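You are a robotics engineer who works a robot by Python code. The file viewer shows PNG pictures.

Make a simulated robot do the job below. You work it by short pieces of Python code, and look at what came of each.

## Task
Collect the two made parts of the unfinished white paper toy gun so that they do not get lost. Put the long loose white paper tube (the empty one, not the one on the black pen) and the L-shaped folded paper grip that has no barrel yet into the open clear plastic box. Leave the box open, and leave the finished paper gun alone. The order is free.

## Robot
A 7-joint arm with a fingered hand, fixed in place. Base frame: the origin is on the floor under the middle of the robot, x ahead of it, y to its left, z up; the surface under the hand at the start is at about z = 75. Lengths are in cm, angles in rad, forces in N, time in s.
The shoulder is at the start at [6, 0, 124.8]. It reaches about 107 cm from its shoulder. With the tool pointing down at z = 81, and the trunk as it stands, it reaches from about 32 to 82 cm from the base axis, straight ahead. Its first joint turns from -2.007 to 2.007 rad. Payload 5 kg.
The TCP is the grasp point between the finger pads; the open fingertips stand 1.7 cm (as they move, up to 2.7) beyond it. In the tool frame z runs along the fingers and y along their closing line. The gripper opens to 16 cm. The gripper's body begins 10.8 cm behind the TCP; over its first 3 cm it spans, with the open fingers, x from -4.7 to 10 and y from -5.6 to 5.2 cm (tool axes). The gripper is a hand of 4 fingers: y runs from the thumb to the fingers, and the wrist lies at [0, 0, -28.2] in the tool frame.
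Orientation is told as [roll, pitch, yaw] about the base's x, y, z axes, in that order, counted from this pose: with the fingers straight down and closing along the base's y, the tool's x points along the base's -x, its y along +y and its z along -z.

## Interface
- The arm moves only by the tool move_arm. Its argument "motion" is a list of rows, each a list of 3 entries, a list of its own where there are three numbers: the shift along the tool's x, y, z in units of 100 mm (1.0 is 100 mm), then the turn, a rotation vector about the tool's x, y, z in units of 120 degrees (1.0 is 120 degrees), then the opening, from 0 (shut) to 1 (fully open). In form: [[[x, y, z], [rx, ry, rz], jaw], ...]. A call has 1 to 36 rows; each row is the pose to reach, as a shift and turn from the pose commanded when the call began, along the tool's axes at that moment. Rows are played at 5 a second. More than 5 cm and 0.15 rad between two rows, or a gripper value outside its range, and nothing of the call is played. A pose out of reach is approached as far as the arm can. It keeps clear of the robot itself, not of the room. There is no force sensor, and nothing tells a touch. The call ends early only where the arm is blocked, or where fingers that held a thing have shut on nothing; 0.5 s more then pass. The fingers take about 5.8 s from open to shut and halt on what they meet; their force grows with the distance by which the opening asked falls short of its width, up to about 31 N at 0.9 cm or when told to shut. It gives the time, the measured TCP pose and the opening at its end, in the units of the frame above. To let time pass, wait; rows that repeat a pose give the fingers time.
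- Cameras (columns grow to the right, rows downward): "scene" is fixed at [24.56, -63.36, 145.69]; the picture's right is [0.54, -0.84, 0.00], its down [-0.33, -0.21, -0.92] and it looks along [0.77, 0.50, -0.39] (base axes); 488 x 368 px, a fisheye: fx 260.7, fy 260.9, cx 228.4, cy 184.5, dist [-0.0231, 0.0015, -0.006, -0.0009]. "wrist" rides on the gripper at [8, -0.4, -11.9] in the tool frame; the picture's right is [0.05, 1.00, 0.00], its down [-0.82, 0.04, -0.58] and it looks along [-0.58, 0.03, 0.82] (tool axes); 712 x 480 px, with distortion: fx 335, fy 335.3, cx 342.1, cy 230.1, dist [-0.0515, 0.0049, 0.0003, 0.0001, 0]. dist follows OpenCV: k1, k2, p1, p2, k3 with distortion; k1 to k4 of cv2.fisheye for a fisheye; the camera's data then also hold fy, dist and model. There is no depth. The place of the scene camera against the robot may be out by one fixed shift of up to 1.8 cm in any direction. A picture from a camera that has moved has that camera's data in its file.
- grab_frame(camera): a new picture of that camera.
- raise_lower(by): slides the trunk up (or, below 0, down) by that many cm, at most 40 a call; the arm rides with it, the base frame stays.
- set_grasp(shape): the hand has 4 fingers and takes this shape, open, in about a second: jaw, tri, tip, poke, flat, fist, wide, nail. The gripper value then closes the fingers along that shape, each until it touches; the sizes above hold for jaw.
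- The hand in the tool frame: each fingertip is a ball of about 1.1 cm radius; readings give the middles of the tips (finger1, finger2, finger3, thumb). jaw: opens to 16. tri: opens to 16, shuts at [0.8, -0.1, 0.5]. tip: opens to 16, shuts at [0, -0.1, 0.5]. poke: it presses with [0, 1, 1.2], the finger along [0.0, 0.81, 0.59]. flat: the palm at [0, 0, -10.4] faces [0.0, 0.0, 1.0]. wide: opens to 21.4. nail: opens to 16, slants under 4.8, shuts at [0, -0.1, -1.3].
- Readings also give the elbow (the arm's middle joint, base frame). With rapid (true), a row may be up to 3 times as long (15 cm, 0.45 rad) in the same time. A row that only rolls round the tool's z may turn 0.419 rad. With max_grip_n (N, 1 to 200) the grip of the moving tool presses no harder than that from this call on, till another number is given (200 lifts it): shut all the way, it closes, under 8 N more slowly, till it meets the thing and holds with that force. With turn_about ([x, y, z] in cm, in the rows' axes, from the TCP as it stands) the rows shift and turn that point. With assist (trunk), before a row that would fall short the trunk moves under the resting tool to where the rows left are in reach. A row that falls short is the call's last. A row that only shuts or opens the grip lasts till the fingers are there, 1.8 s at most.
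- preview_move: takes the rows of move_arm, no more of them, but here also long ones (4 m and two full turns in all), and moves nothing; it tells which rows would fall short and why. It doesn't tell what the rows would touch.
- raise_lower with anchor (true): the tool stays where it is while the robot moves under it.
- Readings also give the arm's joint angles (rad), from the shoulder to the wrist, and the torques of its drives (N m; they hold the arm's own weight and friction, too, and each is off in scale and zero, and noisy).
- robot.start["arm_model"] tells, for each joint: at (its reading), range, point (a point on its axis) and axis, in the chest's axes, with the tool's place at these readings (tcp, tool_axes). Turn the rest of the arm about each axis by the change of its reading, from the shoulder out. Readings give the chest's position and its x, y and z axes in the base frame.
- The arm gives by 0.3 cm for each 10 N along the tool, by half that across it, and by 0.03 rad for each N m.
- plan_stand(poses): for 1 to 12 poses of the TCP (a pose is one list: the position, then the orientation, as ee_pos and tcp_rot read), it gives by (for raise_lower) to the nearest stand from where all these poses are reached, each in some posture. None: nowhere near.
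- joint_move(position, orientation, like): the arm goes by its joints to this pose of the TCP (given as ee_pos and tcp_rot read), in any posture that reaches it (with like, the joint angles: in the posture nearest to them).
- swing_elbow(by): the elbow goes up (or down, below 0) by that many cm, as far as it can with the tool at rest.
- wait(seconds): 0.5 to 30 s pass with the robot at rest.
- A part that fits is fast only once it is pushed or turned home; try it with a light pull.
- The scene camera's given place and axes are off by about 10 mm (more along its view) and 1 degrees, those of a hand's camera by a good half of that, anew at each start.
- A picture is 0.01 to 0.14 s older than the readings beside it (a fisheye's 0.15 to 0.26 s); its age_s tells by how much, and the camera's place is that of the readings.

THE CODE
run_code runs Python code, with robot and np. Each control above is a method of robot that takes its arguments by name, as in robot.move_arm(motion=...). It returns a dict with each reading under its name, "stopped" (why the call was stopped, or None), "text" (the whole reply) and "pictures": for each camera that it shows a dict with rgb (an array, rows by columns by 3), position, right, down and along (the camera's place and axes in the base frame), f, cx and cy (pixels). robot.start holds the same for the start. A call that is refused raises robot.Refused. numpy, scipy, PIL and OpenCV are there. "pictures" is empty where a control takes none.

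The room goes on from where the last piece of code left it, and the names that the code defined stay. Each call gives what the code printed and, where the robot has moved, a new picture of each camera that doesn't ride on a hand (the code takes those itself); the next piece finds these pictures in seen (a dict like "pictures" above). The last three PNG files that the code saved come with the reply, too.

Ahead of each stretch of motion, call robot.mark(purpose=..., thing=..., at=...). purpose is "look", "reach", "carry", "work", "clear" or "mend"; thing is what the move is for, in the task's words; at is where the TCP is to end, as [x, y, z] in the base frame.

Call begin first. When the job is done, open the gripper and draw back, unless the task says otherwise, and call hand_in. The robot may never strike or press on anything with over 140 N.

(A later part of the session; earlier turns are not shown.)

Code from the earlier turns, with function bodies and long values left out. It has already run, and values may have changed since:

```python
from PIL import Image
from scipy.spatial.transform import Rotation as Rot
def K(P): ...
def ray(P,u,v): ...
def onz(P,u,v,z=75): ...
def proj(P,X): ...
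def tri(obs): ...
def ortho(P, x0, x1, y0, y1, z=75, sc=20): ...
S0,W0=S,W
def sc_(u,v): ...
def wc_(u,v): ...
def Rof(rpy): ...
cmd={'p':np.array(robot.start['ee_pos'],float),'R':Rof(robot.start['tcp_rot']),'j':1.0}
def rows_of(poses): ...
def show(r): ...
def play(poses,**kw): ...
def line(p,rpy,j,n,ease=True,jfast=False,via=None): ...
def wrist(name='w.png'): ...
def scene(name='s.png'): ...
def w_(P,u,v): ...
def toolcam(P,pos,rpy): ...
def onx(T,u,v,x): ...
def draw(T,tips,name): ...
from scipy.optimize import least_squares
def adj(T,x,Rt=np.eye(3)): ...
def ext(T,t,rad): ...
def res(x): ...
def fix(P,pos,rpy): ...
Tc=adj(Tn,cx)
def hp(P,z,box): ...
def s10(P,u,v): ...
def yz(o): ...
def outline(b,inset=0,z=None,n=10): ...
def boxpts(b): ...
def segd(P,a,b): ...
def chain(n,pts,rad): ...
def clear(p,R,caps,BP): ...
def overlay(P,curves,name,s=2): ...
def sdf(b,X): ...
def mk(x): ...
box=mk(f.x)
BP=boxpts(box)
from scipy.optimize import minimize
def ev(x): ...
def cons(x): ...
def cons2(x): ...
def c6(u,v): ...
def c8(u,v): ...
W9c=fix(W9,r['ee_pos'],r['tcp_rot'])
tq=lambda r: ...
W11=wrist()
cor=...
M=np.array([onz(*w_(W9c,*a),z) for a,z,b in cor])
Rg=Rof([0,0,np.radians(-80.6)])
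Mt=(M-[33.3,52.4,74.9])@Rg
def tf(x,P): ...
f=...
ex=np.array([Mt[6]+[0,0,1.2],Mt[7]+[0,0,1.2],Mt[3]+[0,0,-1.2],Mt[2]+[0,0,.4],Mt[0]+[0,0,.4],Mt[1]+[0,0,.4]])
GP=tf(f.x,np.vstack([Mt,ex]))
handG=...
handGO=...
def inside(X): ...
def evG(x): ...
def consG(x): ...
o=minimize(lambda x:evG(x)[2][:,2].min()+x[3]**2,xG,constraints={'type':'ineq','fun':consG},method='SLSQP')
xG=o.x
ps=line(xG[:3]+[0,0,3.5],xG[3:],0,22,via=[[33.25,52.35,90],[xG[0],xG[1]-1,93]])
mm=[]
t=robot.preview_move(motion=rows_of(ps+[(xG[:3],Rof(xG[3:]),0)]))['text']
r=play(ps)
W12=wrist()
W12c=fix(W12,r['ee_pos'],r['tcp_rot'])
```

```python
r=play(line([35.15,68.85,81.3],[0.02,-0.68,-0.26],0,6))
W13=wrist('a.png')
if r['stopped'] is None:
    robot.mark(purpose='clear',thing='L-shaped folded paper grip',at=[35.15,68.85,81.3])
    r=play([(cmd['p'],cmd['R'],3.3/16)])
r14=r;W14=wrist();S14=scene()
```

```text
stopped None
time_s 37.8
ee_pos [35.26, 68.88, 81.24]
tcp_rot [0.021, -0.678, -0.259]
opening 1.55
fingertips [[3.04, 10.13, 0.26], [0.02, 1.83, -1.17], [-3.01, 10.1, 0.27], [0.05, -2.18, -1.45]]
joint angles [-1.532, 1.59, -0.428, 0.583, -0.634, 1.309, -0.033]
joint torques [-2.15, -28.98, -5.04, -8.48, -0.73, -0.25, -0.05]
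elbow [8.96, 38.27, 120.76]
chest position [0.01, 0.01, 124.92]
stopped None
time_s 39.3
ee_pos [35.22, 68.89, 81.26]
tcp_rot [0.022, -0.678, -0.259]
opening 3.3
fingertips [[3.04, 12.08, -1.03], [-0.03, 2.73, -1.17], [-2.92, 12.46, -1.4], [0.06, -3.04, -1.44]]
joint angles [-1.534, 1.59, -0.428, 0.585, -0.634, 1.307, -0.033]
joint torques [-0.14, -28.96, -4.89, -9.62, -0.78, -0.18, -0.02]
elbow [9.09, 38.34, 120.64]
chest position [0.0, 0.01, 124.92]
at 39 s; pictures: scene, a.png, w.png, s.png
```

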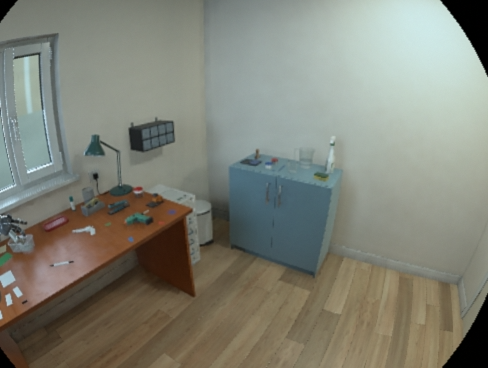

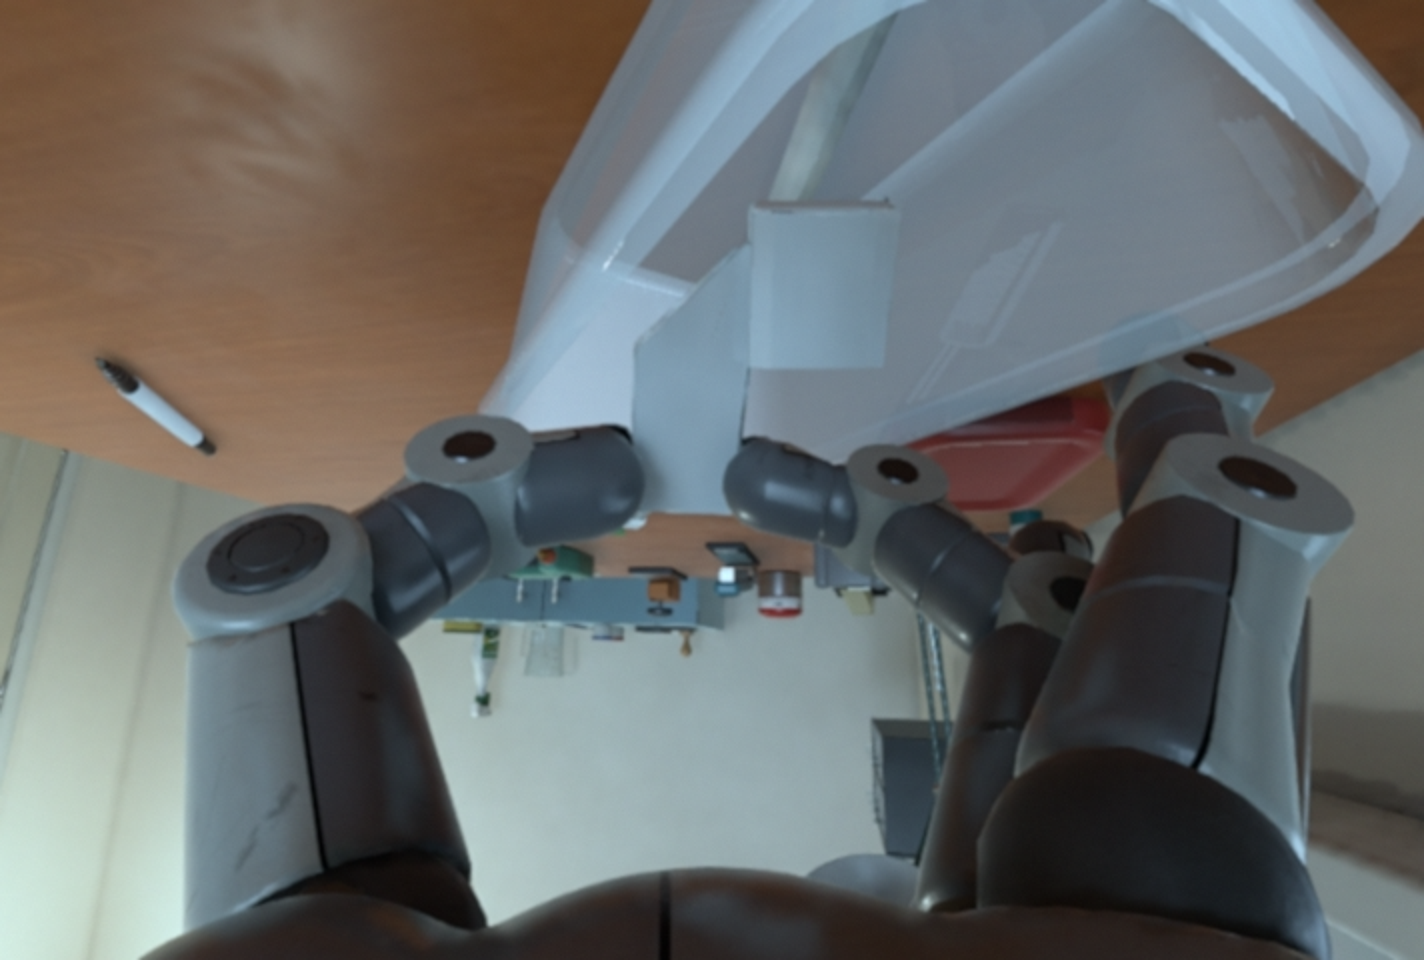

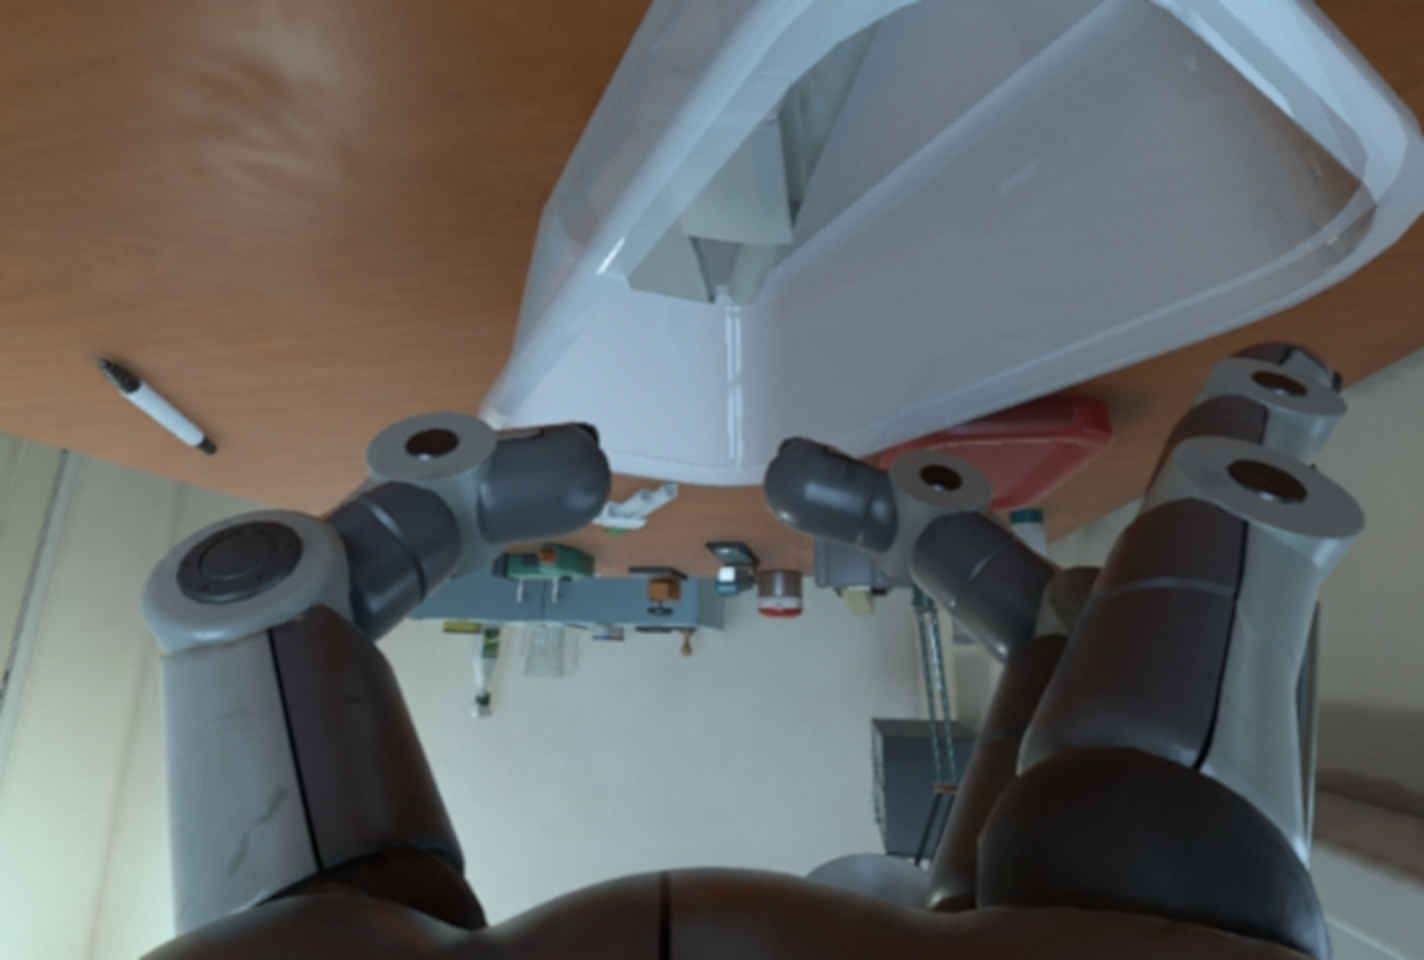

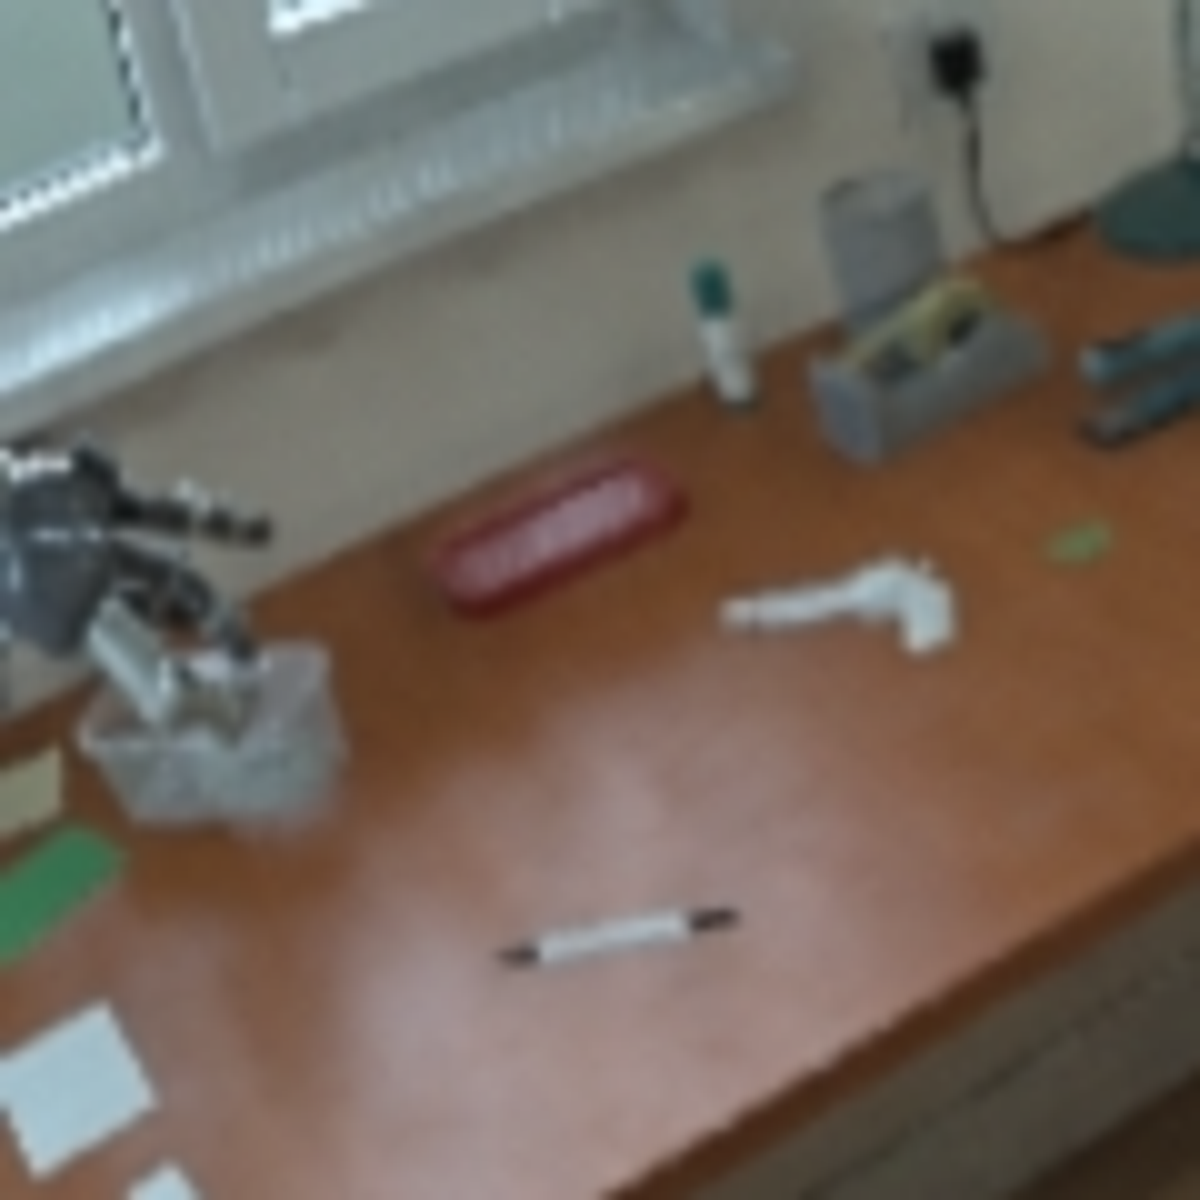

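```python
ps=line([31,65,101],[0,0,-0.26],1.0,22,via=[[35.15,68.85,91]])
ps=[(p,R,3.3/16 if i<3 else 1.0) for i,(p,R,j) in enumerate(ps)]
t=robot.preview_move(motion=rows_of(ps))['text'];print(t)
print([min(v[0] for v in clear(p,R,handG+handGO,BP).values()) for p,R,j in ps[:6]])
assert t.startswith('every')
robot.mark(purpose='clear',thing='open clear plastic box',at=[31,65,101])
r=play(ps)
W15=wrist();S15=robot.grab_frame(camera='scene')['pictures']['scene'];W15c=fix(W15,r['ee_pos'],r['tcp_rot'])
im=overlay(W15c,[outline(box)],'a.png',s=4);Image.fromarray(im).crop((1200,0,2200,800)).save('a.png')
Image.fromarray(np.hstack([S0['rgb'][170:330,:200],S15['rgb'][170:330,:200]])).resize((1800,720),Image.BICUBIC).save('s.png')
```

```text
every row is in reach
fingertips at the last pose, as now bent (base frame): [[31.3, 77.5, 102.1], [31.8, 67.7, 102.2], [37.2, 76.3, 102.4], [30.3, 62.2, 102.4]]
[np.float64(0.98), np.float64(1.6), np.float64(2.08), np.float64(2.56), np.float64(3.04), np.float64(3.6)]
stopped None
time_s 44.3
ee_pos [31.23, 65.03, 101.09]
tcp_rot [0.002, 0.0, -0.256]
opening 15.99
fingertips [[3.04, 12.08, -1.03], [0.0, 9.1, 0.76], [-3.03, 12.45, -1.47], [0.02, -9.25, 0.44]]
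joint angles [-1.222, 0.93, -0.035, 1.147, -0.312, 1.25, -0.475]
joint torques [-0.53, -26.28, -1.52, -10.78, 0.04, -0.23, -0.18]
elbow [17.44, 31.38, 144.67]
chest position [0.0, 0.02, 124.92]
at 44 s; pictures: scene, w.png, a.png, s.png
```

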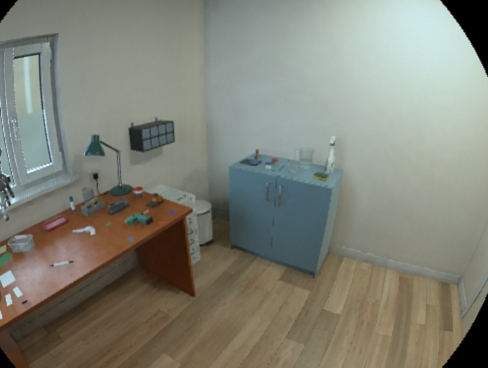

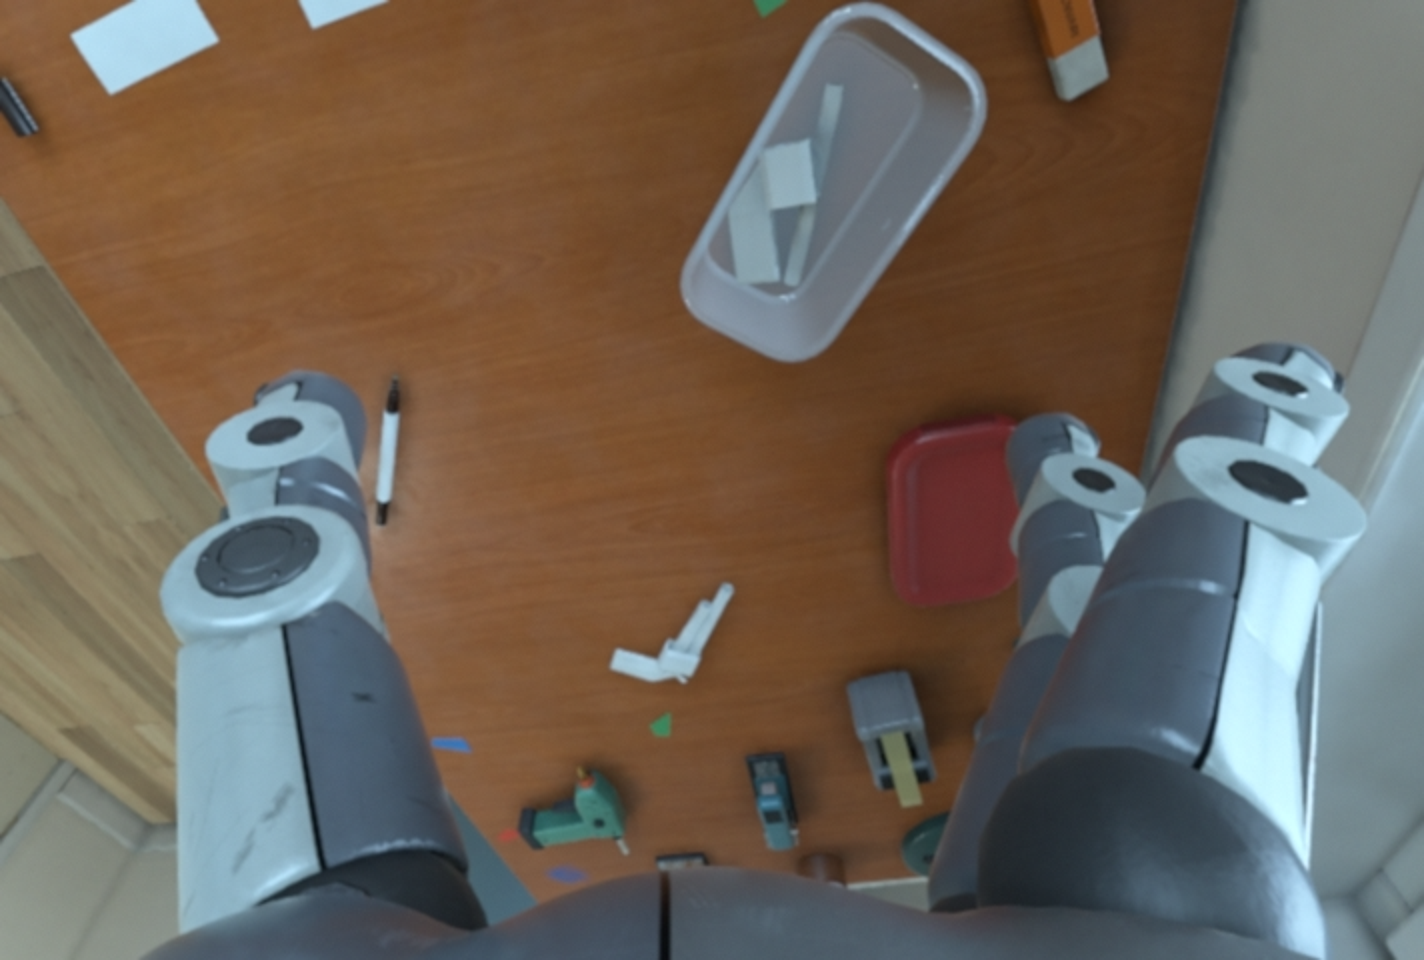

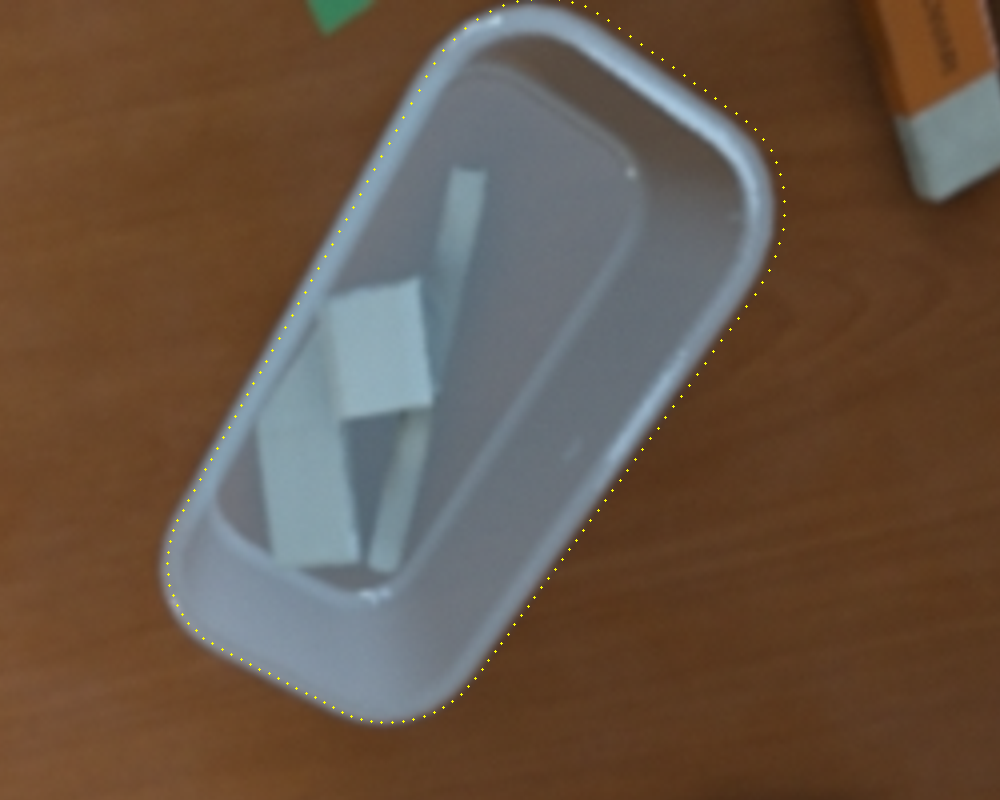

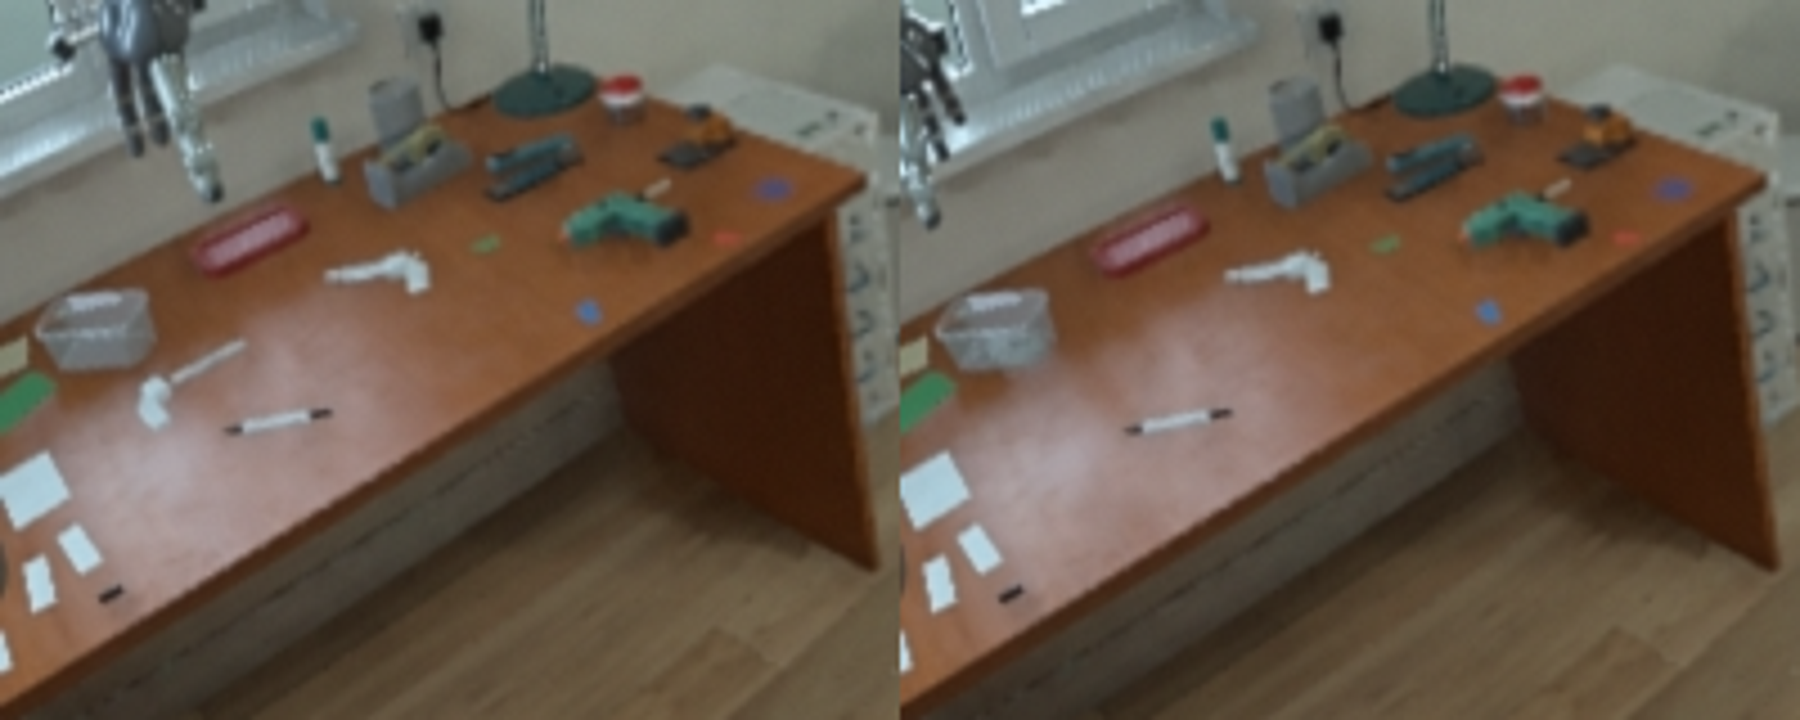

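Request:
hand_in()

```text
Handed in.
```

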